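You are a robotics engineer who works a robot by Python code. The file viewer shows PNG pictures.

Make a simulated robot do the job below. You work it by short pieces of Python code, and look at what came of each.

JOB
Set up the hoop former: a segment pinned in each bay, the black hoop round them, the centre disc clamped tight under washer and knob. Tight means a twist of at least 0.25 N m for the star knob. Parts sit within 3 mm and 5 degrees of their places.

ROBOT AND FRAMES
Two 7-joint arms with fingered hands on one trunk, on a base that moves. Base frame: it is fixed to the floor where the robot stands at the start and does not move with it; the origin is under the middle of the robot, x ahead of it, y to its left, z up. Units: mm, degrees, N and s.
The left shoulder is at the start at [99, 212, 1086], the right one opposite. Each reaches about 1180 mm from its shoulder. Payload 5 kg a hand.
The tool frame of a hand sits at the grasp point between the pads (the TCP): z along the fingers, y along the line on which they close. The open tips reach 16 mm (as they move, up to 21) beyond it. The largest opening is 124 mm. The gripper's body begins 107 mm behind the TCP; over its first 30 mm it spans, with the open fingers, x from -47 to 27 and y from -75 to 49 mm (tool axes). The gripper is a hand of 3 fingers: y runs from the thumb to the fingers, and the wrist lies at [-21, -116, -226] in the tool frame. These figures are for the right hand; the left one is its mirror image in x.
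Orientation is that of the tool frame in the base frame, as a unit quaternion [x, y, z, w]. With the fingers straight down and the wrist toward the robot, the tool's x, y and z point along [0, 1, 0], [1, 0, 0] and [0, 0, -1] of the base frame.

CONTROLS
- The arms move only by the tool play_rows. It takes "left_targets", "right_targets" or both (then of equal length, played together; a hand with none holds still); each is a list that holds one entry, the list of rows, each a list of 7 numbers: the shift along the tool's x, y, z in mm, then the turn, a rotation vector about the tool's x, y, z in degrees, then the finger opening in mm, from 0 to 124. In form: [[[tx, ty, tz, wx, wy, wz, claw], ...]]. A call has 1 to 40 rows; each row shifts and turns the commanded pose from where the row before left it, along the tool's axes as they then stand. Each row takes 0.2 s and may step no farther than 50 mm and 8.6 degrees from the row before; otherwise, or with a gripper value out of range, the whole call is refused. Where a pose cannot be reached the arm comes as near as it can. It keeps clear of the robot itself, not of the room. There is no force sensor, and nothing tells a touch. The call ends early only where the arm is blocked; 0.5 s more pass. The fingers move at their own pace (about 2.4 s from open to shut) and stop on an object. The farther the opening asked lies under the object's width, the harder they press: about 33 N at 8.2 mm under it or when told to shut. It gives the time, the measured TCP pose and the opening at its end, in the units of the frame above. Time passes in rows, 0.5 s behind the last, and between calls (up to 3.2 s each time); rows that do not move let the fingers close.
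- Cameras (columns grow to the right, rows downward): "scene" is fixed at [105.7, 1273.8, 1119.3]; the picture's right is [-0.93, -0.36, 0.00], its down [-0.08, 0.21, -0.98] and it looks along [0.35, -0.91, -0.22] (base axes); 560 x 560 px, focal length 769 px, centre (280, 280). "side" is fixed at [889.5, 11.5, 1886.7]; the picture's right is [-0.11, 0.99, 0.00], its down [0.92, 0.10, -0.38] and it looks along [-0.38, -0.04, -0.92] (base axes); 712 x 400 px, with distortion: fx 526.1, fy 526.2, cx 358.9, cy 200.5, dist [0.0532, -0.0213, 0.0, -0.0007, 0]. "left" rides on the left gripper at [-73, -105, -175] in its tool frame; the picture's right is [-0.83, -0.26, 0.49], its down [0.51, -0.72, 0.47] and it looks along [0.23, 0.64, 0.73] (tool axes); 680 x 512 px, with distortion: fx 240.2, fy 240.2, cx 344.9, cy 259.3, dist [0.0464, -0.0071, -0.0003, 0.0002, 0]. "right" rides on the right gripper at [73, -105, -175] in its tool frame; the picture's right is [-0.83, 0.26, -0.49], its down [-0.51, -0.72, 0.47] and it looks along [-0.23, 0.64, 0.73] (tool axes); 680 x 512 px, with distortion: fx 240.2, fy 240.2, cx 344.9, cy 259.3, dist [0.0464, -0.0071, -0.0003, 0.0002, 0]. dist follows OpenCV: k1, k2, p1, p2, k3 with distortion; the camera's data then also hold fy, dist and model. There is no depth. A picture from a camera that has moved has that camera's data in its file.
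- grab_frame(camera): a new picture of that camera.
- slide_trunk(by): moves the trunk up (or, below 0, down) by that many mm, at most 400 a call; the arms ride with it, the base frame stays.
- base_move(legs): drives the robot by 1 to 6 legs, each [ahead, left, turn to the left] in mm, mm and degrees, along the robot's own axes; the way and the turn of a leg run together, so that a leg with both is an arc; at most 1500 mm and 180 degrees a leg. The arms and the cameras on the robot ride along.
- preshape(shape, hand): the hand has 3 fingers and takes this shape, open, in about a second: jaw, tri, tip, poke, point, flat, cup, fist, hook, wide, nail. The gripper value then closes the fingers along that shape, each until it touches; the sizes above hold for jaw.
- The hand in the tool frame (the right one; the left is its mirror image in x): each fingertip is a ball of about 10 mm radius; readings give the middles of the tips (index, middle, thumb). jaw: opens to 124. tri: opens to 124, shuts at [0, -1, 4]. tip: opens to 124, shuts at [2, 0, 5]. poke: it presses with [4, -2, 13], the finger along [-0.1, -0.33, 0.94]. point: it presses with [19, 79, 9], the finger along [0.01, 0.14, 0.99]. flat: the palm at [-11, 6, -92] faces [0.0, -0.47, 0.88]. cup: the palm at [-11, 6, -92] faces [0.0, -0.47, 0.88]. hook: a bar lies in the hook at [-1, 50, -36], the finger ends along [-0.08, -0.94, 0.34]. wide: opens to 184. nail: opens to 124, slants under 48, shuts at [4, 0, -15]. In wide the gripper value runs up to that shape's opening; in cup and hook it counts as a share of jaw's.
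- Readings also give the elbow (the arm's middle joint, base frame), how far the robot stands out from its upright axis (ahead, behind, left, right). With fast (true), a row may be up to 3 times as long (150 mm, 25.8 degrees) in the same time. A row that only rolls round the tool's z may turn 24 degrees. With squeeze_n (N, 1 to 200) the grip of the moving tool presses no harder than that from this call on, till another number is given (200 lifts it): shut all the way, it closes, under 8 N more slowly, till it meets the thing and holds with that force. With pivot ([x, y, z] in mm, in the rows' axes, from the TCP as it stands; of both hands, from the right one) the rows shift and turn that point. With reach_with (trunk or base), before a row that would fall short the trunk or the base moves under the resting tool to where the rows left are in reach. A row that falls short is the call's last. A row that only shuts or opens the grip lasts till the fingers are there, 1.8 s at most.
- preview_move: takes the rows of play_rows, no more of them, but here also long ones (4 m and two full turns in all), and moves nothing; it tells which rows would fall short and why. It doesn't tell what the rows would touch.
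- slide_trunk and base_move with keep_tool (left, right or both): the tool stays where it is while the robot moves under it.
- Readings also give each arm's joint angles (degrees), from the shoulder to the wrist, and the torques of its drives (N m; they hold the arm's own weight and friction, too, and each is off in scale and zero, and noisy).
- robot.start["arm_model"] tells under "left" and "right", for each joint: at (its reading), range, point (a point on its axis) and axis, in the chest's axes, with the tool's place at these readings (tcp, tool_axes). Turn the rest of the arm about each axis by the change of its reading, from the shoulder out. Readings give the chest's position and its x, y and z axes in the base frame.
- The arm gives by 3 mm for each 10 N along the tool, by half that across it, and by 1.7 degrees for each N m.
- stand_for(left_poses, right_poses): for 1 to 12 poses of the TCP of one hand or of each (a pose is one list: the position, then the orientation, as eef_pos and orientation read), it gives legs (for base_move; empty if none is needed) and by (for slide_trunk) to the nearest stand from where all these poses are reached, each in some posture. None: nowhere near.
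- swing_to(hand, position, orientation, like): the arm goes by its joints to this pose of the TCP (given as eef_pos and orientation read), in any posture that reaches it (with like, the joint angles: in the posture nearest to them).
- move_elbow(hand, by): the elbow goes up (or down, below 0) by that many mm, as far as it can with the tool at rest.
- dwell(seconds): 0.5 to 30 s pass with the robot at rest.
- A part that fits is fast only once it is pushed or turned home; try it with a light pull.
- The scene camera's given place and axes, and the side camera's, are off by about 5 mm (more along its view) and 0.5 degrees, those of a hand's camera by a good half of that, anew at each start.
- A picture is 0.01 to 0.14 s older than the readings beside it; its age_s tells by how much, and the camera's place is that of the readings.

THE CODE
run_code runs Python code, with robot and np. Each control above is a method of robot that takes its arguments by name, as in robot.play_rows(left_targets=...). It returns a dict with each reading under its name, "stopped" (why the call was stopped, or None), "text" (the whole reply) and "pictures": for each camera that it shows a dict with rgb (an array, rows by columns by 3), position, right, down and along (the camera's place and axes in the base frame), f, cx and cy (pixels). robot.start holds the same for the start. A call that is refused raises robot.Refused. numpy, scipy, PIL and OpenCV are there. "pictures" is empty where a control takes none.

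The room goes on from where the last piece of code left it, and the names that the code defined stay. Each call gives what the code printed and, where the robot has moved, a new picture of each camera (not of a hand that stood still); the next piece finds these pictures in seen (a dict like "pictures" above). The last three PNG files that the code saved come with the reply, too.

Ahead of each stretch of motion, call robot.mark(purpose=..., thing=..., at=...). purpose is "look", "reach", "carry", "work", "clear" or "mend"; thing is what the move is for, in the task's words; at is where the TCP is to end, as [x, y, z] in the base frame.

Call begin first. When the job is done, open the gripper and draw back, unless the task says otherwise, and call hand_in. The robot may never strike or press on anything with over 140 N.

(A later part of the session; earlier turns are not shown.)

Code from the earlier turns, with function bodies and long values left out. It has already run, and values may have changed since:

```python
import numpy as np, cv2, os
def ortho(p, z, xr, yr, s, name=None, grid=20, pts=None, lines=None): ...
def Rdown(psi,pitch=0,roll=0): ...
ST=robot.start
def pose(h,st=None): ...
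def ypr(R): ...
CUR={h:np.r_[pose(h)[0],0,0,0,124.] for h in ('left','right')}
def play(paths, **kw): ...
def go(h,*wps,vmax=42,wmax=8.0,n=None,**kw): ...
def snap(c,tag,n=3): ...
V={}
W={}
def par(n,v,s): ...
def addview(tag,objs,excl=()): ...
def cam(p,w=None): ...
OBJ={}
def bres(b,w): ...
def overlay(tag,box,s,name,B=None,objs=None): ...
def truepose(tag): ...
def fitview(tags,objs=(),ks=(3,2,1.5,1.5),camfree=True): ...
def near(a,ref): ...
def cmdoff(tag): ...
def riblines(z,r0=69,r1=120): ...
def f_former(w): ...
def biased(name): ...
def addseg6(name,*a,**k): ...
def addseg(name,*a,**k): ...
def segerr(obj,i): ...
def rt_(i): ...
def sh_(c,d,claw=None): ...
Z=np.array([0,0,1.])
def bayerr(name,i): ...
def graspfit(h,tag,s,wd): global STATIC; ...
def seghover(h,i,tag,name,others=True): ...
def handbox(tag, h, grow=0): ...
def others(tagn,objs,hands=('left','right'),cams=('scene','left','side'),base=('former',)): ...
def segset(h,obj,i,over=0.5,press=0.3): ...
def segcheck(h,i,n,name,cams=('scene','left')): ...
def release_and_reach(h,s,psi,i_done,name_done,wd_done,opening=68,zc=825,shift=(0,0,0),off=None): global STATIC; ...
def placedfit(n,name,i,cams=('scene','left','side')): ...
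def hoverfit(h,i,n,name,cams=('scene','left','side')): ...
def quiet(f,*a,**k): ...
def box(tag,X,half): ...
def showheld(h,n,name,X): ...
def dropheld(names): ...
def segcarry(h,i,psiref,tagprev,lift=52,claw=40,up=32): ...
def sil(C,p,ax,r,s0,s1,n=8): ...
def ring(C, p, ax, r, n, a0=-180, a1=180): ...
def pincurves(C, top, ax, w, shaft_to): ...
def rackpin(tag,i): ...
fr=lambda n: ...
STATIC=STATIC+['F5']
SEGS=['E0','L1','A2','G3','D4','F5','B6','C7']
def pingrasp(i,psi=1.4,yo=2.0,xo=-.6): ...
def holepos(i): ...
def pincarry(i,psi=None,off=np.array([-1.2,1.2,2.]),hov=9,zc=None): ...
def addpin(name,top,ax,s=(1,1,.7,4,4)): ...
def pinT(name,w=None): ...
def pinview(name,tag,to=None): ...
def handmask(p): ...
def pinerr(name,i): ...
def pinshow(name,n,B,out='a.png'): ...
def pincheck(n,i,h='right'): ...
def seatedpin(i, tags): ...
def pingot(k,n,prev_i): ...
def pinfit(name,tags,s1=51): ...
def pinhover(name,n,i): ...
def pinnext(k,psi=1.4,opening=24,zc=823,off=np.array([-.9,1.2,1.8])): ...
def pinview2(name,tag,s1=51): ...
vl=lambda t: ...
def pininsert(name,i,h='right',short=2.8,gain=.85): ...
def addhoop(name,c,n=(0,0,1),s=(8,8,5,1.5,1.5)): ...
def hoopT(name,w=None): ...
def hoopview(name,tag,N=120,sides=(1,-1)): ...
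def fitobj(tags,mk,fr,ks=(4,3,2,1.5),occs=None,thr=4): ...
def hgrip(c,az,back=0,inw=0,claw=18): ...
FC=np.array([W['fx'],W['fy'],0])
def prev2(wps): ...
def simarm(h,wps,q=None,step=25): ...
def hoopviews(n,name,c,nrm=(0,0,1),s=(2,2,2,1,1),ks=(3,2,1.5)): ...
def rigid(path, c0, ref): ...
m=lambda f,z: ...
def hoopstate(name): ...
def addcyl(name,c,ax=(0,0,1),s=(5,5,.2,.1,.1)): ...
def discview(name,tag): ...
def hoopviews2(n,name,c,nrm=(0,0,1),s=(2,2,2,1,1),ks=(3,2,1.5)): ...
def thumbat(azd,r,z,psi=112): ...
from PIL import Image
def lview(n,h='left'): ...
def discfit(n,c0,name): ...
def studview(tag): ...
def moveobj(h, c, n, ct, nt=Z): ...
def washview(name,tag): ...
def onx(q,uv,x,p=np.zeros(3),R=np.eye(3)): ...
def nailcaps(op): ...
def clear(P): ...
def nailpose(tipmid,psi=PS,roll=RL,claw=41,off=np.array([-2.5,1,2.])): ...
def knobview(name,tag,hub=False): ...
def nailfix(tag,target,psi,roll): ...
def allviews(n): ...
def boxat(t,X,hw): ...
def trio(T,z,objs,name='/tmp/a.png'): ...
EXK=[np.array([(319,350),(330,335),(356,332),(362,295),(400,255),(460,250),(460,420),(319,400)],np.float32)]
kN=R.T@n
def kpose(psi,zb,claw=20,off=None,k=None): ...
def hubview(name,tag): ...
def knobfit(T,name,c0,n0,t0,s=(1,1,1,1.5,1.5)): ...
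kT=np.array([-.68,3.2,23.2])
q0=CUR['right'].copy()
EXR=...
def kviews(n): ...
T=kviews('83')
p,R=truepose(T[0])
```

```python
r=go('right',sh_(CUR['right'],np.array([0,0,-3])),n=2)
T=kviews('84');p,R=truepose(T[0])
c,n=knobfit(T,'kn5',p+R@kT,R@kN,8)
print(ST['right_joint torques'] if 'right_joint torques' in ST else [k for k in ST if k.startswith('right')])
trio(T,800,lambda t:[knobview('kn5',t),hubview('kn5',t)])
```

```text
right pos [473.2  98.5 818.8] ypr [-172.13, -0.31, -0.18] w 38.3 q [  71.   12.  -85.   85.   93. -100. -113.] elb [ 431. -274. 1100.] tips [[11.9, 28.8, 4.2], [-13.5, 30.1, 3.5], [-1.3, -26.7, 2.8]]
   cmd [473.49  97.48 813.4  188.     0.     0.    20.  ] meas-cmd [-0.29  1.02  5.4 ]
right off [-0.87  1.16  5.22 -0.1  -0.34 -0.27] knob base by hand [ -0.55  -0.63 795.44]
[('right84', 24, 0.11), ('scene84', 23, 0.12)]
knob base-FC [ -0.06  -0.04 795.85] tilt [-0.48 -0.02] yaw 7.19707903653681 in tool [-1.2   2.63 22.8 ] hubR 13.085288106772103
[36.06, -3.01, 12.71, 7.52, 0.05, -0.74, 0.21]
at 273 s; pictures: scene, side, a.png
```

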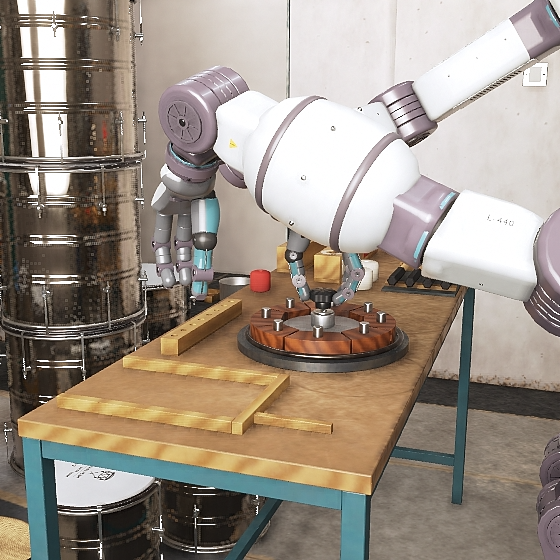

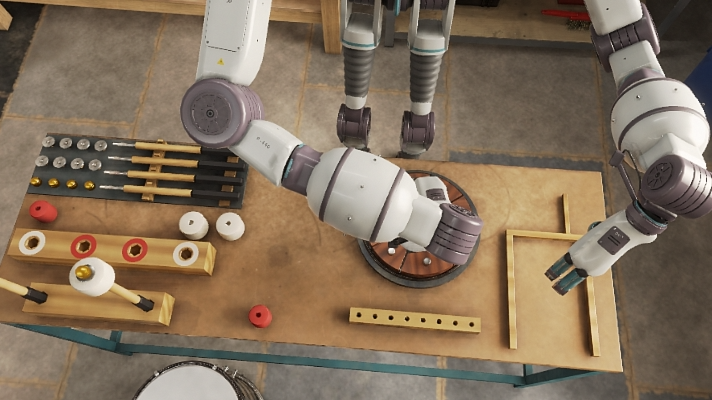

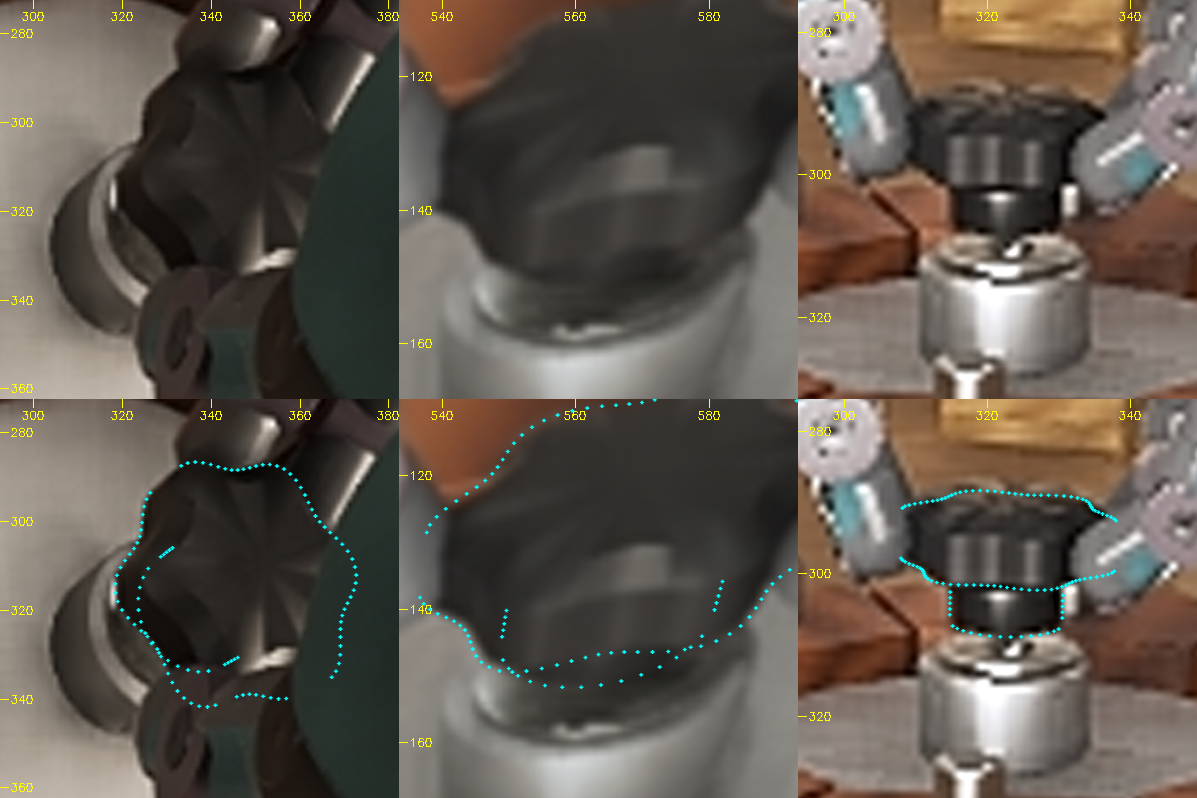

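```python
kA_=np.array([-1.1,2.75,0]);OFFK=np.array([-.9,1.3,0])
def kq(psi,z,claw): 
    return np.r_[(FC-Rdown(psi)@kA_-OFFK)[:2],z,psi,0,0,claw]
def arc(p0,p1,z0,z1,claw,step=8.3):
    N=int(np.ceil(abs(p1-p0)/step+1.9));v=np.ones(N)
    if N>=4:v[0]=v[-1]=.35;v[1]=v[-2]=.75
    u=np.cumsum(v)/v.sum();return np.array([kq(p0+(p1-p0)*s,z0+(z1-z0)*s,claw) for s in u])
print(kq(188,813.4,20),CUR['right'])
A=arc(188,-52,813.6,813.0,20);print(len(A))
robot.mark(purpose='work',thing='star knob',at=[float(x) for x in A[-1,:3]])
r=play({'right':A})
T=kviews('85');p,R=truepose(T[0])
c,n=knobfit(T,'kn6',p+R@kT,R@kN,8)
print(ST['right_joint torques'])
trio(T,800,lambda t:[knobview('kn6',t),hubview('kn6',t)])
```

```text
[473.53  97.59 813.4  188.     0.     0.    20.  ] [473.49  97.48 813.4  188.     0.     0.    20.  ]
31
right pos [469.3 103.3 818. ] ypr [-52.08, 0.33, 0.11] w 38.3 q [  19.   -8.  -47.  106.  -42. -115.   81.] elb [  96. -124.  887.] tips [[11.8, 28.1, 4.3], [-12.8, 29.3, 3.6], [-0.5, -27.6, 3.9]]
   cmd [469.83 101.14 813.   -52.     0.     0.    20.  ] meas-cmd [-0.53  2.16  5.  ]
right off [0.09 0.89 4.4  0.   0.19 0.19] knob base by hand [  1.61  -0.4  794.19]
[('right85', 22, 0.16), ('scene85', 24, 0.28)]
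knob base-FC [  0.93  -0.56 794.56] tilt [-1.84 -0.47] yaw 11.184910935587629 in tool [-1.31  2.9  22.82] hubR 12.230312058229048
[16.8, -15.99, 0.79, 14.77, -0.61, 0.46, 0.49]
at 279 s; pictures: scene, right, side, a.png
```

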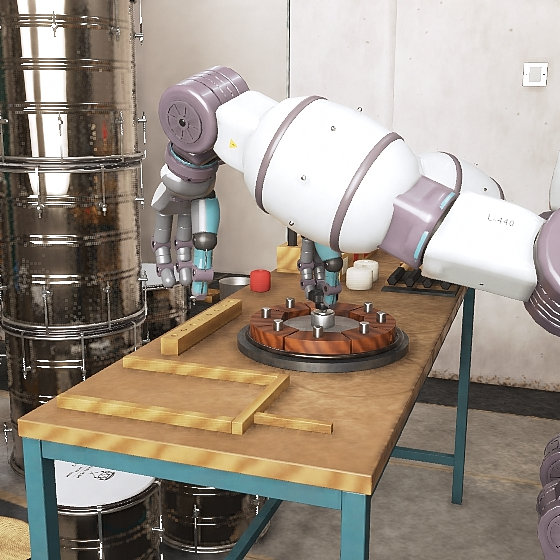

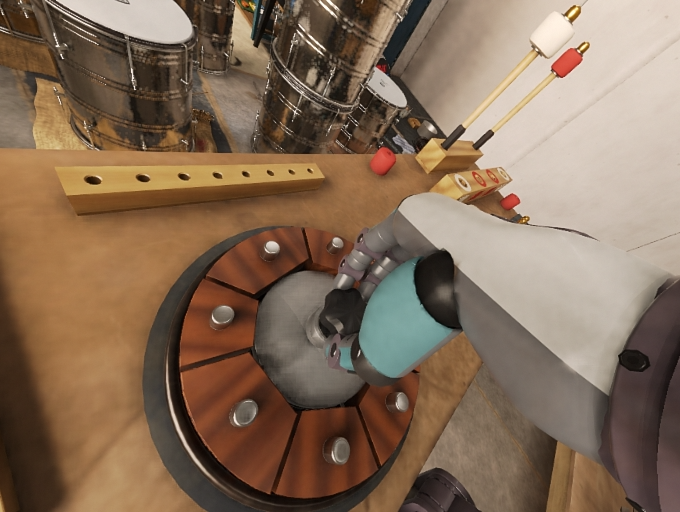

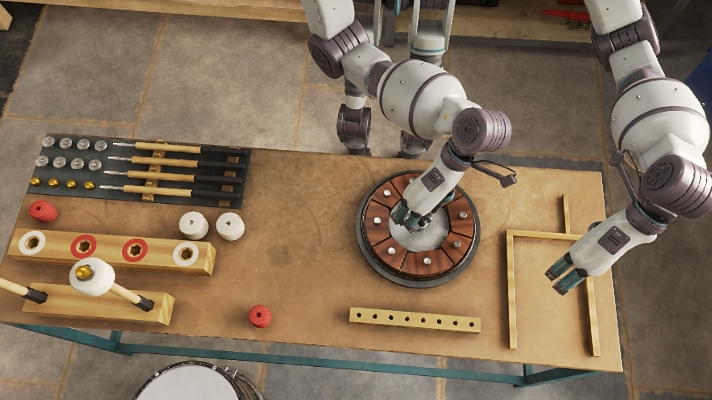

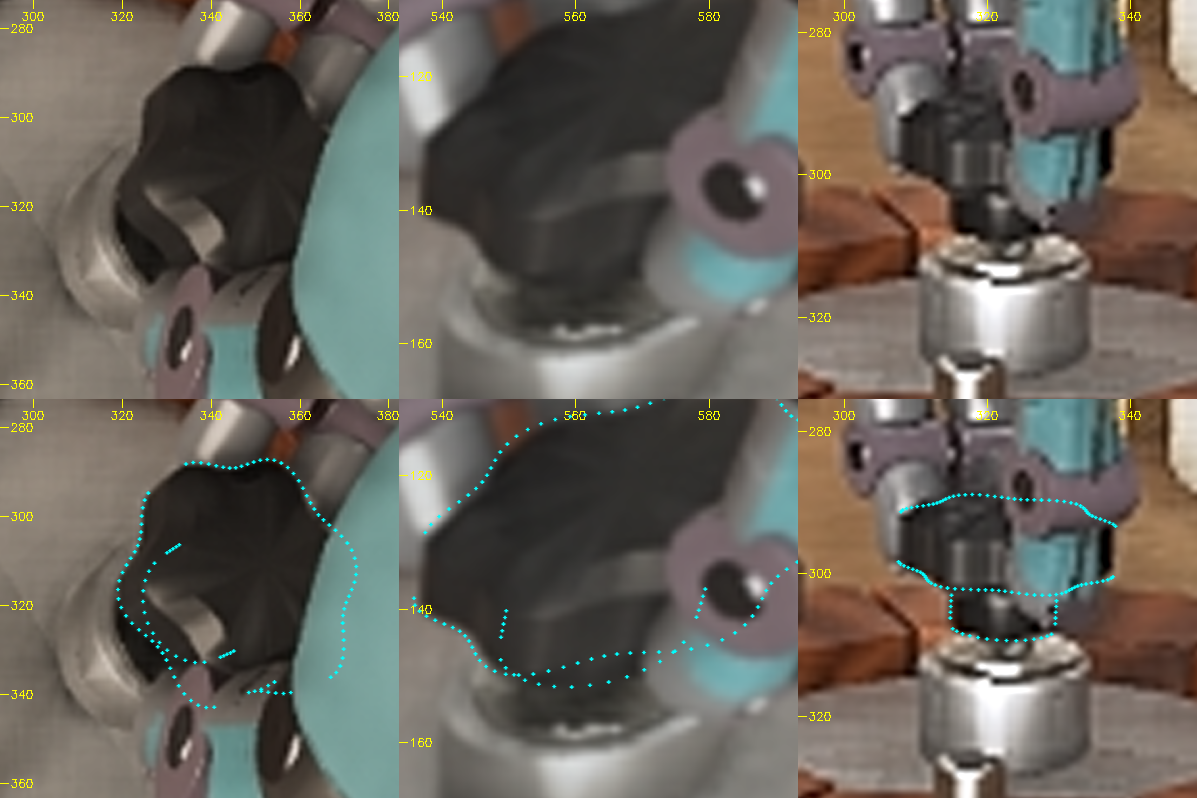

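```python
def windback(z,p1=188,claw=62):
    c=CUR['right'];p0=c[3]
    op=np.array([kq(p0,(c[2]+z)/2,45),kq(p0,z,54),kq(p0,z,claw)])
    A=np.r_[op,arc(p0,p1,z,z,claw,step=17)]
    robot.mark(purpose='reach',thing='star knob',at=[float(x) for x in A[-1,:3]])
    return play({'right':A},fast=True)
r=windback(815.6)
def kfree(n,zb,yaw):
    # knob on the stud: height and yaw from left, right and scene
    T=kviews(n);name='kf'+n;addcyl(name,FC+Z*zb,s=(.4,.4,2,.4,.4));par(name+'.t',yaw,8)
    sv={t:V[t]['excl'] for t in T};V[T[0]]['excl']=EXK;V[T[1]]['excl']=[];V[T[2]]['excl']=[]
    mk=lambda t:[knobview(name,t)] if 'scene' not in t else [hubview(name,t)]
    B=fitobj(T[:3],mk,lambda k:k.startswith(name+'.'),ks=(3,2,1.2))
    c,nn=hoopT(name);print('knob',c-FC,np.degrees(nn[:2]),'yaw',W[name+'.t'])
    trio(T,800,lambda t:[knobview(name,t),hubview(name,t)]);return c[2],W[name+'.t'],T
W['hubR']=13
zb,yw,T=kfree('86',794.6,8)
```

```text
right pos [473.1  98.8 817.3] ypr [-172.46, 0.12, -0.56] w 62.7 q [  71.   12.  -85.   86.   92. -100. -113.] elb [ 429. -278. 1097.] tips [[11.5, 40.9, 3.4], [-12.5, 40.8, 4.1], [0.8, -42.1, 2.6]]
   cmd [473.53  97.59 815.6  188.     0.     0.    62.  ] meas-cmd [-0.43  1.21  1.7 ]
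right off [-0.87  0.8   3.37 -0.48  0.08 -0.37] knob base by hand [ -0.35  -0.8  795.77]
[('right86', 31, 0.16), ('left86', 85, 0.46), ('scene86', 24, 0.12)]
knob [  0.07   0.19 795.32] [-0.17 -0.16] yaw 10.910089134147995
at 284 s; pictures: scene, right, side, a.png
```

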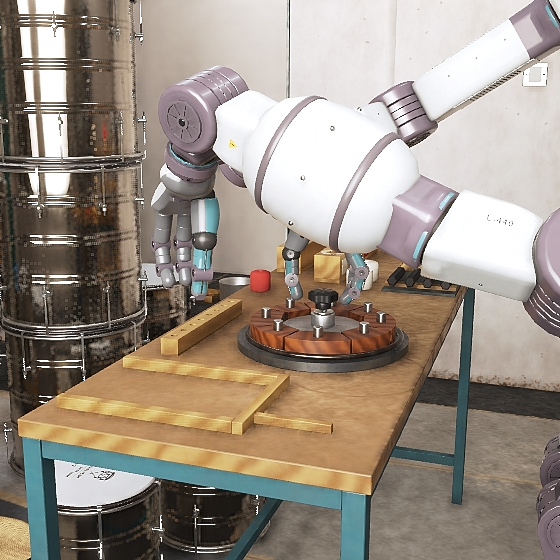

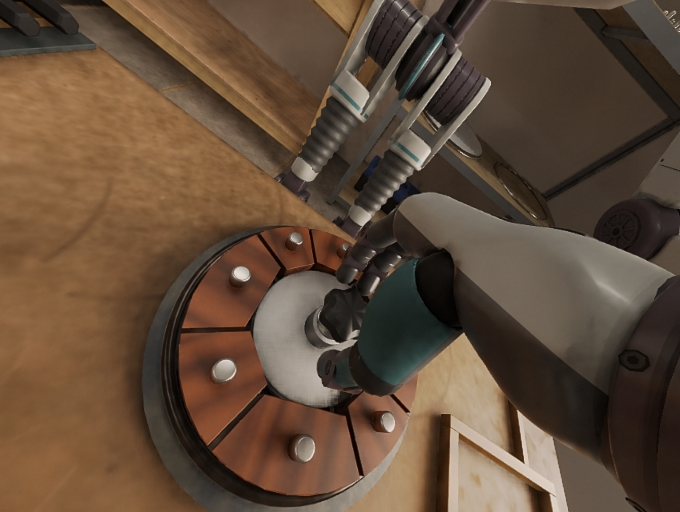

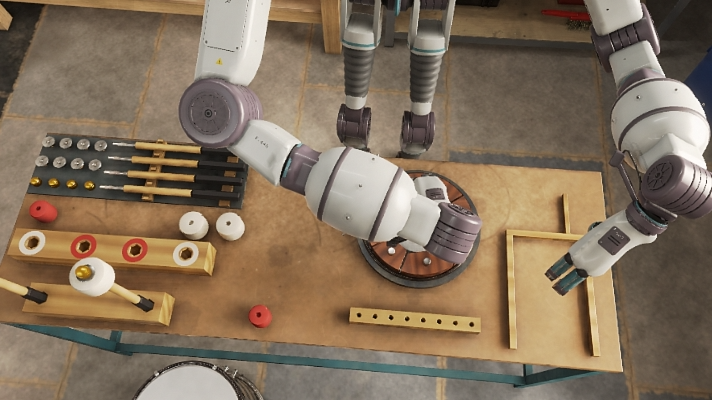

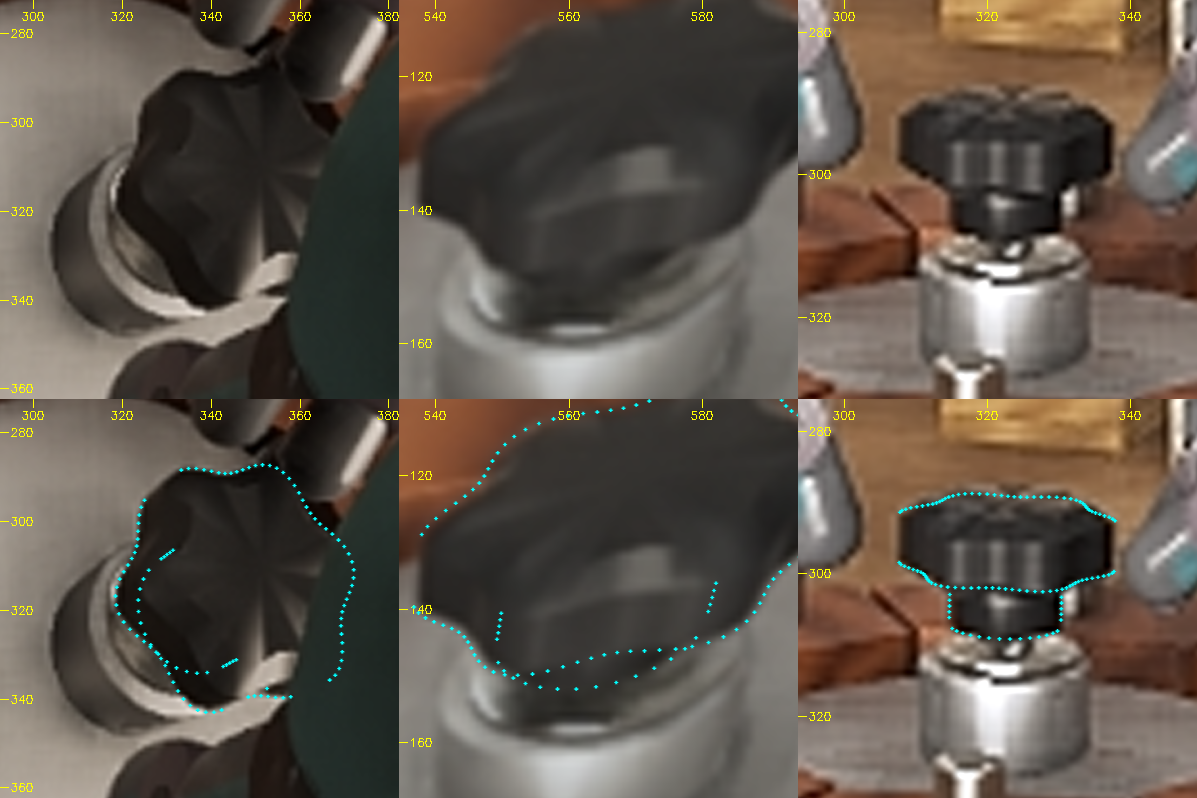

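```python
LOG=[(240,zb,yw)]
def stroke(z0,z1,p1=-52,sq=18,step=12,pre=1.2):
    c=CUR['right'];p0=c[3]
    A=arc(p0,p1,z0-pre,z1-pre,20,step=step);A[0,2]+=pre*.6;A[1,2]+=pre*.25
    robot.mark(purpose='work',thing='star knob',at=[float(x) for x in A[-1,:3]])
    return play({'right':np.r_[[sh_(c,0,20)],A]},squeeze_n=sq,fast=True)
r=stroke(815.6,814.6,pre=1.5);print(ST['right_joint torques'])
r=windback(814.9)
zb,yw,T=kfree('87',794.5,10);LOG.append((480,zb,yw));print(LOG)
```

```text
right pos [469.8  99.7 817.4] ypr [-52.08, 0.03, 0.25] w 38.0 q [  19.   -7.  -47.  106.  -42. -115.   81.] elb [ 102. -123.  884.] tips [[11.7, 27.9, 4.5], [-11.5, 29.0, 4.3], [-0.1, -28.9, 3.0]]
   cmd [469.83 101.14 813.1  -52.     0.     0.    20.  ] meas-cmd [-0.03 -1.44  4.3 ]
[17.04, -16.89, 0.75, 14.62, -0.63, 0.35, 0.55]
right pos [473.8  97.7 816.1] ypr [-172.3, -0.06, -0.25] w 60.5 q [  71.   12.  -86.   85.   93. -100. -113.] elb [ 433. -274. 1100.] tips [[11.8, 40.1, 5.4], [-12.9, 40.2, 4.7], [-0.1, -41.9, 2.9]]
   cmd [473.53  97.59 814.9  188.     0.     0.    62.  ] meas-cmd [0.27 0.11 1.2 ]
right off [-0.06  0.89  1.83 -0.25 -0.06 -0.21] knob base by hand [  0.41  -0.8  793.54]
[('right87', 26, 0.12), ('left87', 85, 0.26), ('scene87', 24, 0.14)]
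knob [ -0.13  -0.03 794.42] [-0.14 -0.22] yaw 11.619112145106508
[(240, np.float64(795.32107522296), np.float64(10.910089134147995)), {'stopped': None, 'text': "t: 290.3\nleft_eef_pos: [569.9, 385.2, 891.6]\nleft_orientation: [0.907, 0.421, 0.002, -0.001]\nleft_width: 56.6\nleft_shape: tri\nleft_fingertips: [[-11.7, 37.6, 4.0], [12.4, 37.7, 5.1], [0.6, -39.9, 3.4]]\nleft_joint angles: [15.8, 34.9, 8.9, 110.1, 58.0, -82.6, -32.3]\nleft_joint torques: [18.61, 19.23, 9.1, 13.66, 0.77, 0.84, -0.01]\nleft_elbow: [80.0, 491.6, 961.6]\nright_eef_pos: [469.8, 99.7, 817.4]\nright_orientation: [0.946, 0.325, 0.002, -0.001]\nright_width: 38.0\nright_shape: tri\nright_fingertips: [[11.7, 27.9, 4.5], [-11.5, 29.0, 4.3], [-0.1, -28.9, 3.0]]\nright_joint angles: [19.2, -7.2, -47.0, 106.0, -41.7, -115.4, 81.1]\nright_joint torques: [17.04, -16.89, 0.75, 14.62, -0.63, 0.35, 0.55]\nright_elbow: [102.1, -123.2, 883.5]\nright joints allow a turn about the tool's z of: [20.0, -320.0]\ntrunk travel left (down, up): [-535.0, 28.0]\nrobot x, y, heading: [-1.9, 3.8, 0.2]\nstands out: [649.0, 260.0, 590.0, 286.0]\nchest position: [8.2, -0.2, 1356.7]\nchest axes: [[0.973, 0.0002, -0.2307], [-0.0001, 1.0, 0.0004], [0.2307, -0.0003, 0.973]]", 't': 290.3, 'left_eef_pos': [569.9, 385.2, 891.6], 'left_orientation': [0.907, 0.421, 0.002, -0.001], 'left_width': 56.6, 'left_shape': 'tri', 'left_fingertips': [[-11.7, 37.6, 4.0], [12.4, 37.7, 5.1], [0.6, -39.9, 3.4]], 'left_joint angles': [15.8, 34.9, 8.9, 110.1, 58.0, -82.6, -32.3], 'left_joint torques': [18.61, 19.23, 9.1, 13.66, 0.77, 0.84, -0.01], 'left_elbow': [80.0, 491.6, 961.6], 'right_eef_pos': [469.8, 99.7, 817.4], 'right_orientation': [0.946, 0.325, 0.002, -0.001], 'right_width': 38.0, 'right_shape': 'tri', 'right_fingertips': [[11.7, 27.9, 4.5],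 [-11.5, 29.0, 4.3], [-0.1, -28.9, 3.0]], 'right_joint angles': [19.2, -7.2, -47.0, 106.0, -41.7, -115.4, 81.1], 'right_joint torques': [17.04, -16.89, 0.75, 14.62, -0.63, 0.35, 0.55], 'right_elbow': [102.1, -123.2, 883.5], "right joints allow a turn about the tool's z of": [20.0, -320.0], 'trunk travel left (down, up)': [-535.0, 28.0], 'robot x, y, heading': [-1.9, 3.8, 0.2], 'stands out': [649.0, 260.0, 590.0, 286.0], 'chest position': [8.2, -0.2, 1356.7], 'chest axes': [[0.973, 0.0002, -0.2307], [-0.0001, 1.0, 0.0004], [0.2307, -0.0003, 0.973]], 'pictures': {}}, {'stopped': None, 'text': "t: 296.4\nleft_eef_pos: [570.4, 385.4, 891.3]\nleft_orientation: [0.907, 0.421, 0.002, -0.001]\nleft_width: 56.6\nleft_shape: tri\nleft_fingertips: [[-11.7, 37.6, 4.0], [12.4, 37.7, 5.1], [0.6, -39.9, 3.4]]\nleft_joint angles: [15.8, 34.9, 8.8, 110.1, 58.0, -82.6, -32.3]\nleft_joint torques: [18.19, 19.04, 9.27, 13.08, 0.84, 0.91, -0.04]\nleft_elbow: [80.0, 491.6, 961.6]\nright_eef_pos: [473.8, 97.7, 816.1]\nright_orientation: [0.753, -0.658, -0.002, -0.001]\nright_width: 60.5\nright_shape: tri\nright_fingertips: [[11.8, 40.1, 5.4], [-12.9, 40.2, 4.7], [-0.1, -41.9, 2.9]]\nright_joint angles: [71.1, 12.0, -85.6, 85.2, 92.7, -100.0, -112.9]\nright_joint torques: [38.98, -5.91, 14.38, 10.69, 1.02, -1.03, 0.33]\nright_elbow: [432.8, -274.4, 1100.0]\nright joints allow a turn about the tool's z of: [260.0, -80.0]\ntrunk travel left (down, up): [-535.0, 28.0]\nrobot x, y, heading: [-1.9, 3.8, 0.2]\nstands out: [663.0, 260.0, 590.0, 352.0]\nchest position: [9.5, 0.2, 1355.5]\nchest axes: [[0.9729, 0.0, -0.2311], [0.0, 1.0, 0.0], [0.2311, 0.0, 0.9729]]", 't': 296.4, 'left_eef_pos': [570.4, 385.4, 891.3], 'left_orientation': [0.907, 0.421, 0.002, -0.001], 'left_width': 56.6, 'left_shape': 'tri',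 'left_fingertips': [[-11.7, 37.6, 4.0], [12.4, 37.7, 5.1], [0.6, -39.9, 3.4]], 'left_joint angles': [15.8, 34.9, 8.8, 110.1, 58.0, -82.6, -32.3], 'left_joint torques': [18.19, 19.04, 9.27, 13.08, 0.84, 0.91, -0.04], 'left_elbow': [80.0, 491.6, 961.6], 'right_eef_pos': [473.8, 97.7, 816.1], 'right_orientation': [0.753, -0.658, -0.002, -0.001], 'right_width': 60.5, 'right_shape': 'tri', 'right_fingertips': [[11.8, 40.1, 5.4], [-12.9, 40.2, 4.7], [-0.1, -41.9, 2.9]], 'right_joint angles': [71.1, 12.0, -85.6, 85.2, 92.7, -100.0, -112.9], 'right_joint torques': [38.98, -5.91, 14.38, 10.69, 1.02, -1.03, 0.33], 'right_elbow': [432.8, -274.4, 1100.0], "right joints allow a turn about the tool's z of": [260.0, -80.0], 'trunk travel left (down, up)': [-535.0, 28.0], 'robot x, y, heading': [-1.9, 3.8, 0.2], 'stands out': [663.0, 260.0, 590.0, 352.0], 'chest position': [9.5, 0.2, 1355.5], 'chest axes': [[0.9729, 0.0, -0.2311], [0.0, 1.0, 0.0], [0.2311, 0.0, 0.9729]], 'pictures': {}}, (480, np.float64(794.4171378852792), np.float64(11.619112145106508))]
at 296 s; pictures: scene, side, a.png
```

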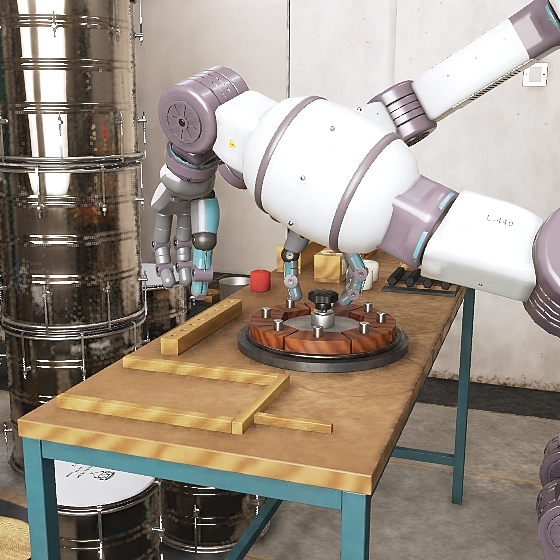

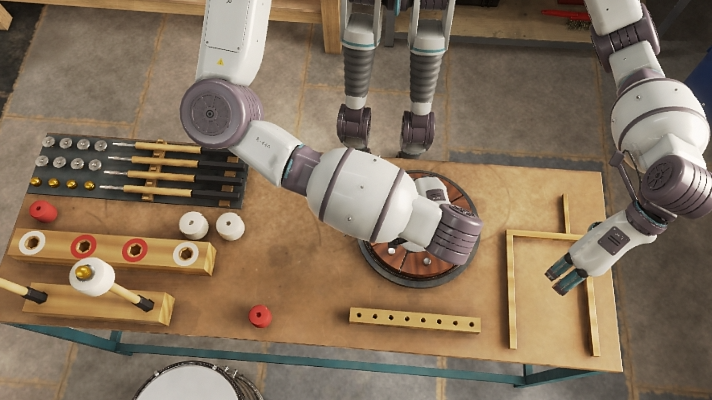

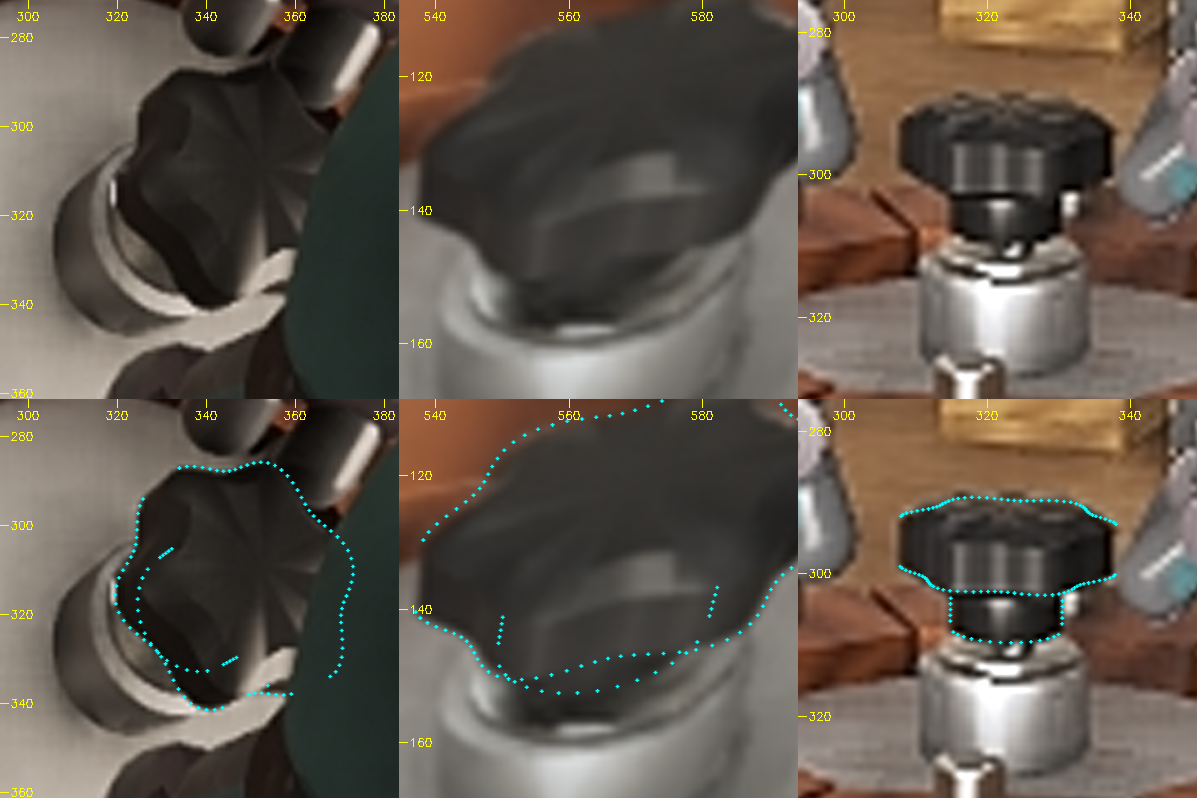

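```python
KLOG=[(240,795.32,10.9),(480,794.42,11.6)];LOG=[]
k=88
for i in range(4):
    z0=CUR['right'][2];p0=CUR['right'][3]
    r=stroke(z0,z0-.85,p1=-48,pre=.6);print(ST['right_joint torques'])
    if r.get('stopped') or abs(near(ypr(pose('right')[1])[0],-48)+48)>0.9: print('resistance');break
    r=windback(z0-.85,p1=192)
    zb,yw,T=kfree(str(k),KLOG[-1][1]-.85,12);k+=1
    KLOG.append((KLOG[-1][0]+p0+48,round(float(zb),2),round(float(yw),1)));print(KLOG[-1])
    if KLOG[-2][1]-zb<0.45: break
print(KLOG)
```

```text
right pos [470.9 101.2 815.1] ypr [-48.53, 0.04, -0.11] w 37.7 q [  21.   -4.  -49.  107.  -38. -115.   81.] elb [ 112. -146.  884.] tips [[13.9, 26.9, 4.8], [-11.3, 28.9, 4.4], [-1.1, -29.9, 3.2]]
   cmd [469.63 101.07 813.45 -48.     0.     0.    20.  ] meas-cmd [1.27 0.13 1.65]
[19.78, -16.4, 0.78, 17.32, -1.2, 0.46, 0.44]
right pos [473.2  98.6 817. ] ypr [-168.39, 0.12, -0.39] w 60.5 q [  71.   11.  -86.   85.   92. -101. -116.] elb [ 433. -271. 1102.] tips [[12.1, 40.6, 4.7], [-11.8, 40.4, 4.9], [0.3, -41.8, 4.0]]
   cmd [473.57  97.79 814.05 192.     0.     0.    62.  ] meas-cmd [-0.37  0.81  2.95]
right off [ 0.23  0.87  2.49 -0.23  0.1  -0.42] knob base by hand [  0.78  -0.74 793.34]
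[('right88', 35, 0.14), ('left88', 83, 0.39), ('scene88', 24, 0.15)]
knob [ -0.11   0.08 793.31] [-0.16 -0.27] yaw 18.66105037891944
(np.float64(716.0), 793.31, 18.7)
right pos [469.4 101.7 815.6] ypr [-48.42, 0.15, -0.07] w 34.5 q [  21.   -5.  -49.  107.  -38. -115.   81.] elb [ 112. -144.  884.] tips [[11.4, 27.1, 5.2], [-13.6, 28.9, 5.2], [-1.7, -28.9, 4.2]]
   cmd [469.63 101.07 812.6  -48.     0.     0.    20.  ] meas-cmd [-0.23  0.63  3.  ]
[18.98, -17.68, 0.58, 17.83, -1.13, 0.37, 0.44]
right pos [474.3  98.3 815.6] ypr [-168.07, 0.11, -0.23] w 59.9 q [  71.   11.  -86.   85.   92. -102. -116.] elb [ 431. -271. 1101.] tips [[12.6, 40.6, 4.6], [-12.8, 41.0, 4.3], [-0.3, -41.7, 4.3]]
   cmd [473.57  97.79 813.2  192.     0.     0.    62.  ] meas-cmd [0.73 0.51 2.4 ]
right off [ 1.11  0.98  3.42 -0.03  0.24 -0.32] knob base by hand [  1.72  -0.67 793.41]
[('right89', 33, 0.12), ('left89', 78, 0.42), ('scene89', 21, 0.09)]
knob [ -0.08   0.09 792.38] [-0.13 -0.29] yaw 18.981328724387062
(np.float64(956.0), 792.38, 19.0)
right pos [470.1  99.6 815. ] ypr [-48.63, 0.03, 0.26] w 35.4 q [  21.   -5.  -49.  107.  -38. -115.   81.] elb [ 112. -144.  885.] tips [[12.6, 27.2, 4.4], [-12.2, 29.8, 4.9], [-1.2, -30.0, 2.6]]
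   cmd [469.63 101.07 811.75 -48.     0.     0.    20.  ] meas-cmd [ 0.47 -1.47  3.25]
[21.11, -16.84, 2.22, 17.95, -1.97, 0.79, 0.56]
right pos [474.8  98.6 815.7] ypr [-167.91, 0.2, -0.31] w 60.4 q [  71.   11.  -86.   85.   92. -102. -116.] elb [ 434. -272. 1105.] tips [[11.8, 41.1, 4.6], [-12.4, 39.9, 5.0], [-0.3, -42.0, 3.3]]
   cmd [473.57  97.79 812.35 192.     0.     0.    62.  ] meas-cmd [1.23 0.81 3.35]
right off [ 1.2   0.87  4.16  0.03  0.22 -0.28] knob base by hand [  1.81  -0.8  793.31]
[('right90', 33, 0.27), ('left90', 82, 0.45), ('scene90', 24, 0.17)]
knob [ -0.09  -0.01 791.01] [-0.19 -0.3 ] yaw 20.544013747784494
(np.float64(1196.0), 791.01, 20.5)
right pos [470.   99.5 815.1] ypr [-48.42, 0.03, 0.25] w 35.7 q [  21.   -5.  -49.  107.  -38. -115.   81.] elb [ 111. -148.  885.] tips [[12.4, 27.1, 5.0], [-12.2, 29.2, 5.3], [-2.5, -30.8, 3.2]]
   cmd [469.63 101.07 810.9  -48.     0.     0.    20.  ] meas-cmd [ 0.37 -1.57  4.2 ]
[20.4, -16.09, 2.24, 18.58, -2.04, 0.9, 0.51]
right pos [475.4  99.  815.5] ypr [-167.98, -0.22, -0.27] w 59.7 q [  71.   11.  -86.   84.   92. -102. -116.] elb [ 435. -270. 1104.] tips [[11.7, 40.3, 5.0], [-11.0, 40.1, 5.4], [-0.4, -40.5, 3.1]]
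   cmd [473.57  97.79 811.5  192.     0.     0.    62.  ] meas-cmd [1.83 1.21 4.  ]
right off [ 1.27  0.79  4.61 -0.   -0.14 -0.26] knob base by hand [  1.74  -0.93 792.93]
[('right91', 31, 0.19), ('left91', 81, 0.38), ('scene91', 24, 0.17)]
knob [ -0.12  -0.04 790.04] [-0.22 -0.22] yaw 21.673133209168594
(np.float64(1436.0), 790.04, 21.7)
[(240, 795.32, 10.9), (480, 794.42, 11.6), (np.float64(716.0), 793.31, 18.7), (np.float64(956.0), 792.38, 19.0), (np.float64(1196.0), 791.01, 20.5), (np.float64(1436.0), 790.04, 21.7)]
at 344 s; pictures: scene, right, side, a.png
```

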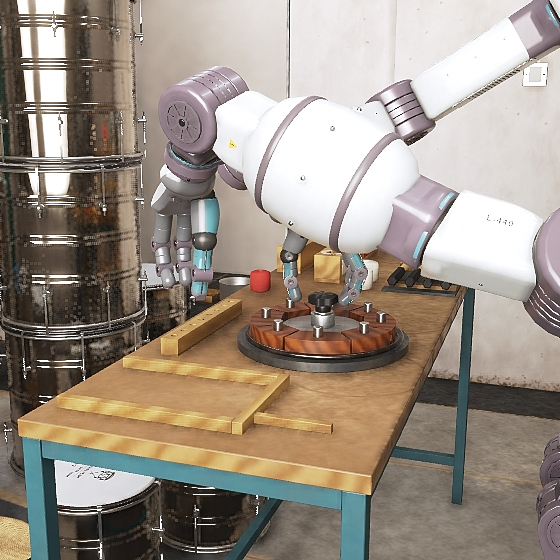

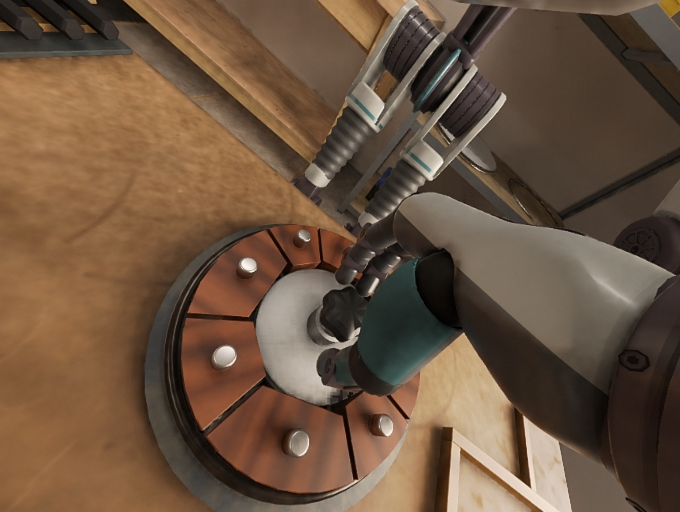

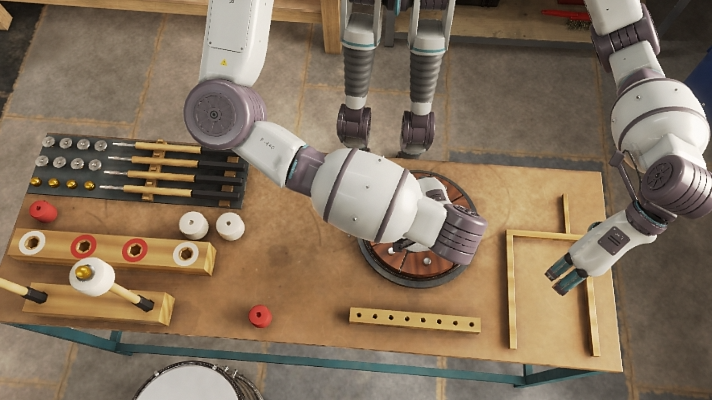

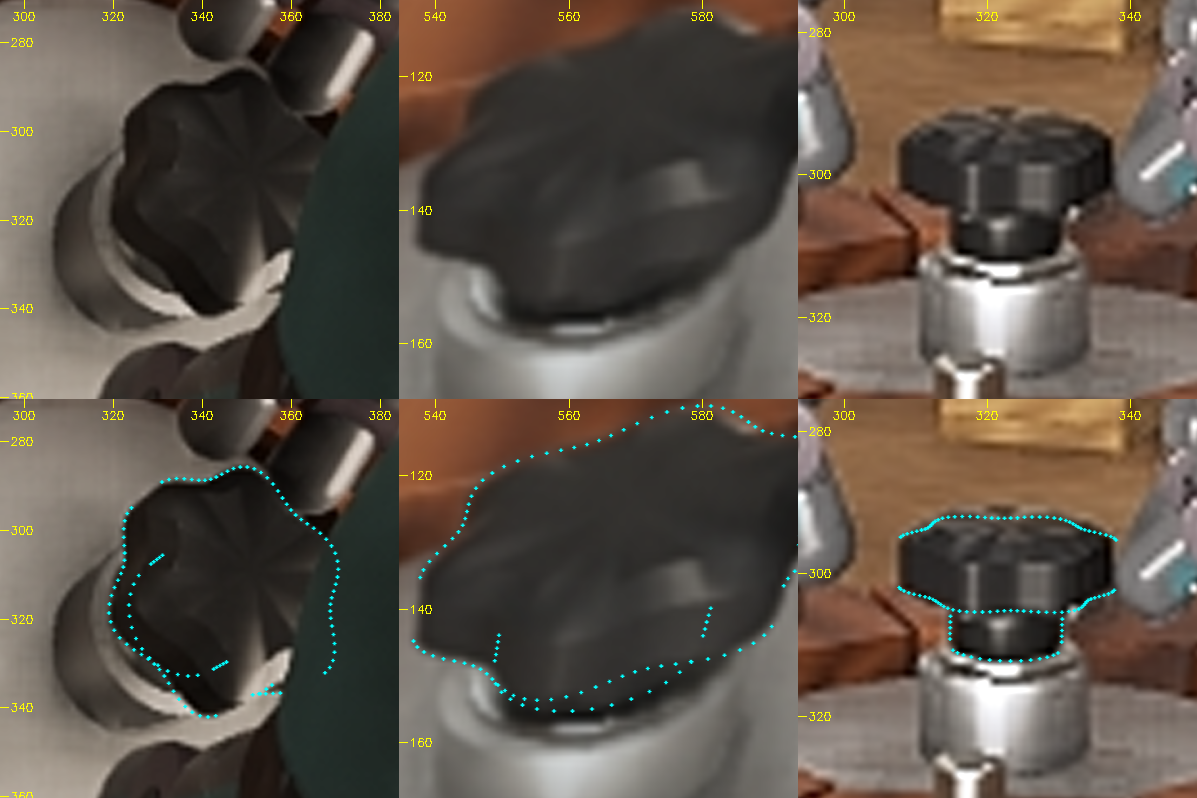

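```python
o=cmdoff(T[0]);CUR['right'][:3]+=o[:3]-np.array([-.6,1.2,2.2]);print(CUR['right'],kq(192,811.2,62))
def kyaw(n,zb,yaw):
    t='right'+n;snap('right',t,4);addview(t,STATIC);V[t]['excl']=EXK+EXR;quiet(fitview,[t]);V[t]['excl']=EXK
    name='ky'+n;best=None
    addcyl(name,FC+Z*zb,s=(.6,.6,.5,.3,.3));par(name+'.t',yaw,10)
    B=quiet(fitobj,[t],lambda t:knobview(name,t),lambda k:k.startswith(name+'.'),ks=(4,3,2,1.2))
    e=near(ypr(pose('right')[1])[0],CUR['right'][3]);o=cmdoff(t)
    print('psi cmd %.1f meas %+.2f cam %+.2f | knob yaw %.1f, in hand %.1f | off'%(CUR['right'][3],e-CUR['right'][3],o[3],W[name+'.t'],near((W[name+'.t']-e)*6,0)/6),o[:3],'w',ST['right_width'],ST['right_fingertips'],ST['right_joint torques'],[(len(b['idx']),round(float(np.median(np.abs(bres(b,W)))),2)) for b in B])
    HIST.append(dict(psi=CUR['right'][3],e=e,ky=W[name+'.t'],tq=np.array(ST['right_joint torques']),q=np.array(ST['right_joint angles']),t=t,name=name))
    return W[name+'.t'],near((W[name+'.t']-e)*6,0)/6
HIST=[]
def turn(p1,dz,step=8.3,first=(),**kw):
    c=first[-1] if len(first) else CUR['right'];A=arc(c[3],p1,c[2],c[2]+dz,20,step=step)
    if len(first):A=np.r_[np.array(first),A]
    robot.mark(purpose='work',thing='star knob',at=[float(x) for x in A[-1,:3]])
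    return quiet(play,{'right':A},**kw)
r=turn(100,-.7,first=[kq(192,811.2,52),kq(192,811.2,20)],squeeze_n=18)
ky,ih=kyaw('92',789.6,21.7-92);ih0=ih
k=93
for p1 in (62,24,-14,-48):
    d=p1-CUR['right'][3];r=turn(p1,d/240);ky,ih=kyaw(str(k),789.3,ky+d+3);k+=1
    if ih-ih0>4 or r.get('stopped'): print('seating');break
t=HIST[-1]['t'];overlay(t,(290,245,410,385),6,'/tmp/a.png',objs=[knobview(HIST[-1]['name'],t)]);
```

```text
[475.44  97.38 813.91 192.     0.     0.    62.  ] [473.57  97.79 811.2  192.     0.     0.    62.  ]
psi cmd 100.0 meas +0.78 cam +0.73 | knob yaw -70.3, in hand 9.0 | off [-0.85  2.08  1.97] w 36.8 [[13.8, 28.5, 5.1], [-11.3, 30.2, 5.3], [-3.5, -29.3, 3.3]] [34.05, 1.24, 17.05, 13.1, 0.35, 1.36, 0.54] [(19, 0.36)]
psi cmd 62.0 meas +0.82 cam +0.89 | knob yaw -107.0, in hand 10.1 | off [-0.19  2.64  2.59] w 38.0 [[12.4, 28.0, 2.9], [-12.7, 28.4, 6.0], [-1.0, -29.1, 3.2]] [27.75, 2.1, 14.1, 15.27, -0.89, 1.0, 0.53] [(11, 0.25)]
psi cmd 24.0 meas +0.75 cam +0.78 | knob yaw -139.0, in hand 16.2 | off [-2.21  6.37  3.06] w 37.2 [[12.1, 24.9, 2.9], [-12.0, 30.5, 5.4], [4.2, -26.8, 3.2]] [25.17, 5.52, 13.1, 14.56, -3.1, -1.56, 0.34] [(13, 0.18)]
seating
at 352 s; pictures: scene, right, side, a.png
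```

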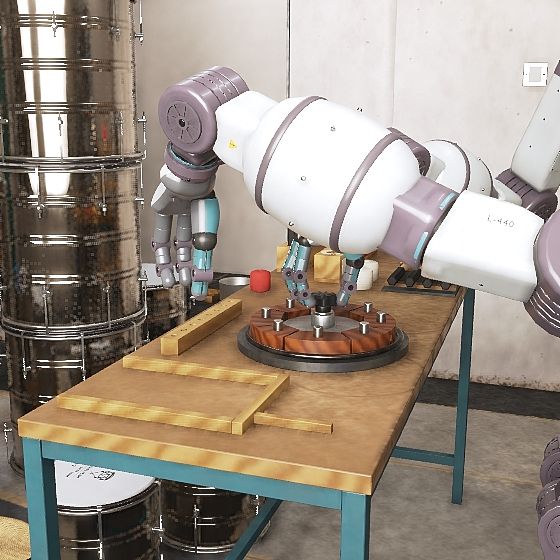

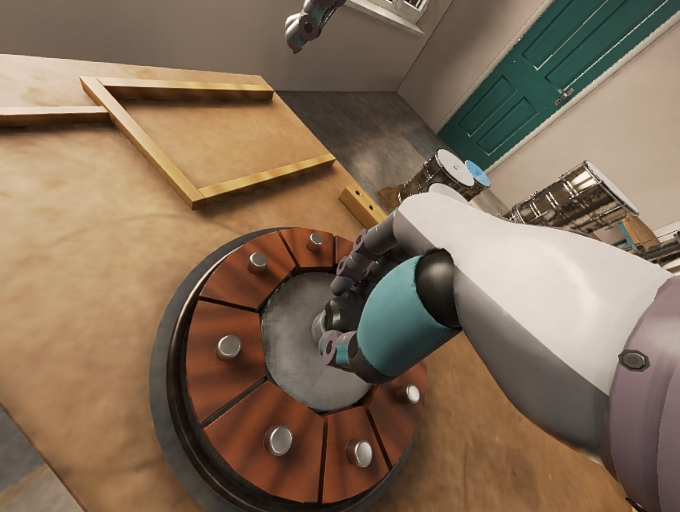

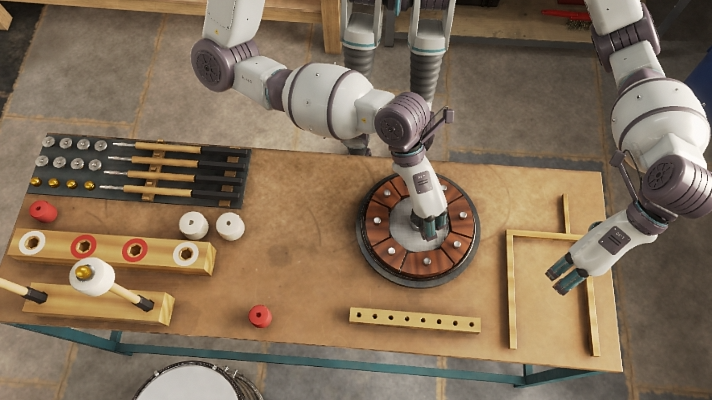

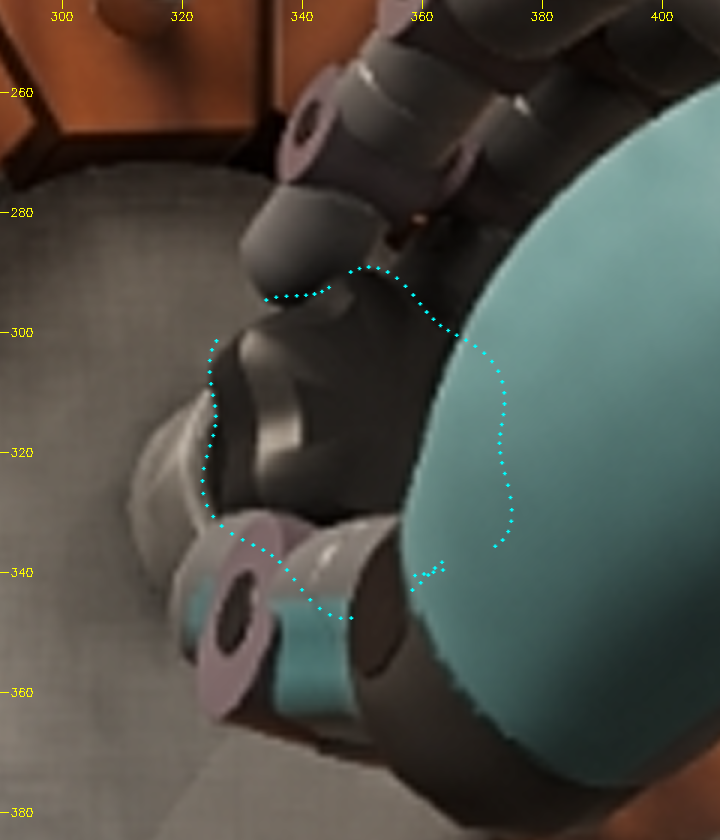

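```python
T=kviews('95')
for y0 in (30,40,50,60):
    name='kz%d'%y0;addcyl(name,FC+Z*789.2,s=(.3,.3,1,.2,.2));par(name+'.t',y0,10)
    V[T[0]]['excl']=EXK;V[T[1]]['excl']=[]
    B=quiet(fitobj,T[:2],lambda t:knobview(name,t),lambda k:k.startswith(name+'.'),ks=(3,2,1.2))
    print(y0,round(W[name+'.t'],1),hoopT(name)[0]-FC,[(len(b['idx']),round(float(np.median(np.abs(bres(b,W)))),2)) for b in B])
trio(T,800,lambda t:[knobview('kz50',t),hubview('kz50',t)])
ims=[]
for t in ('right91','right92','right93','right94'):
    o=ortho(cam(t),815.3,(FC[0]-35,FC[0]+35),(FC[1]-35,FC[1]+35),4.5,None,0);ims.append(np.clip(o.astype(float)*1.7,0,255).astype(np.uint8))
Image.fromarray(np.hstack(ims)).save('/tmp/b.png')
print(ST['text'])
```

```text
right off [-2.21  6.37  3.07  0.78 -0.3   0.7 ] knob base by hand [ -1.09   5.99 790.06]
30 30.5 [ -0.42  -0.07 789.94] [(12, 0.53), (45, 0.69)]
40 45.1 [ -0.28  -0.11 788.57] [(10, 0.38), (66, 0.42)]
50 46.5 [ -0.11  -0.21 788.55] [(9, 0.4), (73, 0.44)]
60 51.8 [  0.44  -0.22 789.02] [(11, 0.4), (73, 0.35)]
t: 351.5
left_eef_pos: [571.2, 387.1, 890.8]
left_orientation: [0.907, 0.421, 0.001, 0.0]
left_width: 56.6
left_shape: tri
left_fingertips: [[-11.7, 37.6, 4.0], [12.4, 37.7, 5.1], [0.6, -39.9, 3.4]]
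left_joint angles: [15.7, 34.8, 8.8, 110.1, 58.0, -82.6, -32.3]
left_joint torques: [18.31, 19.19, 9.02, 13.31, 0.79, 0.95, -0.03]
left_elbow: [81.6, 490.6, 964.1]
right_eef_pos: [465.6, 102.2, 811.8]
right_orientation: [0.539, 0.842, 0.004, -0.004]
right_width: 37.2
right_shape: tri
right_fingertips: [[12.1, 24.9, 2.9], [-12.0, 30.5, 5.4], [4.2, -26.8, 3.2]]
right_joint angles: [32.9, 21.9, -60.3, 119.7, 4.5, -80.2, 42.3]
right_joint torques: [25.17, 5.52, 13.1, 14.56, -3.1, -1.56, 0.34]
right_elbow: [197.2, -359.4, 928.5]
right joints allow a turn about the tool's z of: [100.0, -250.0]
trunk travel left (down, up): [-535.0, 28.0]
robot x, y, heading: [-1.9, 3.8, 0.2]
stands out: [649.0, 260.0, 591.0, 446.0]
chest position: [8.1, 1.5, 1356.5]
chest axes: [[0.9732, -0.0002, -0.2298], [-0.0001, 1.0, -0.0009], [0.2298, 0.0009, 0.9732]]
at 352 s; pictures: a.png, b.png
```

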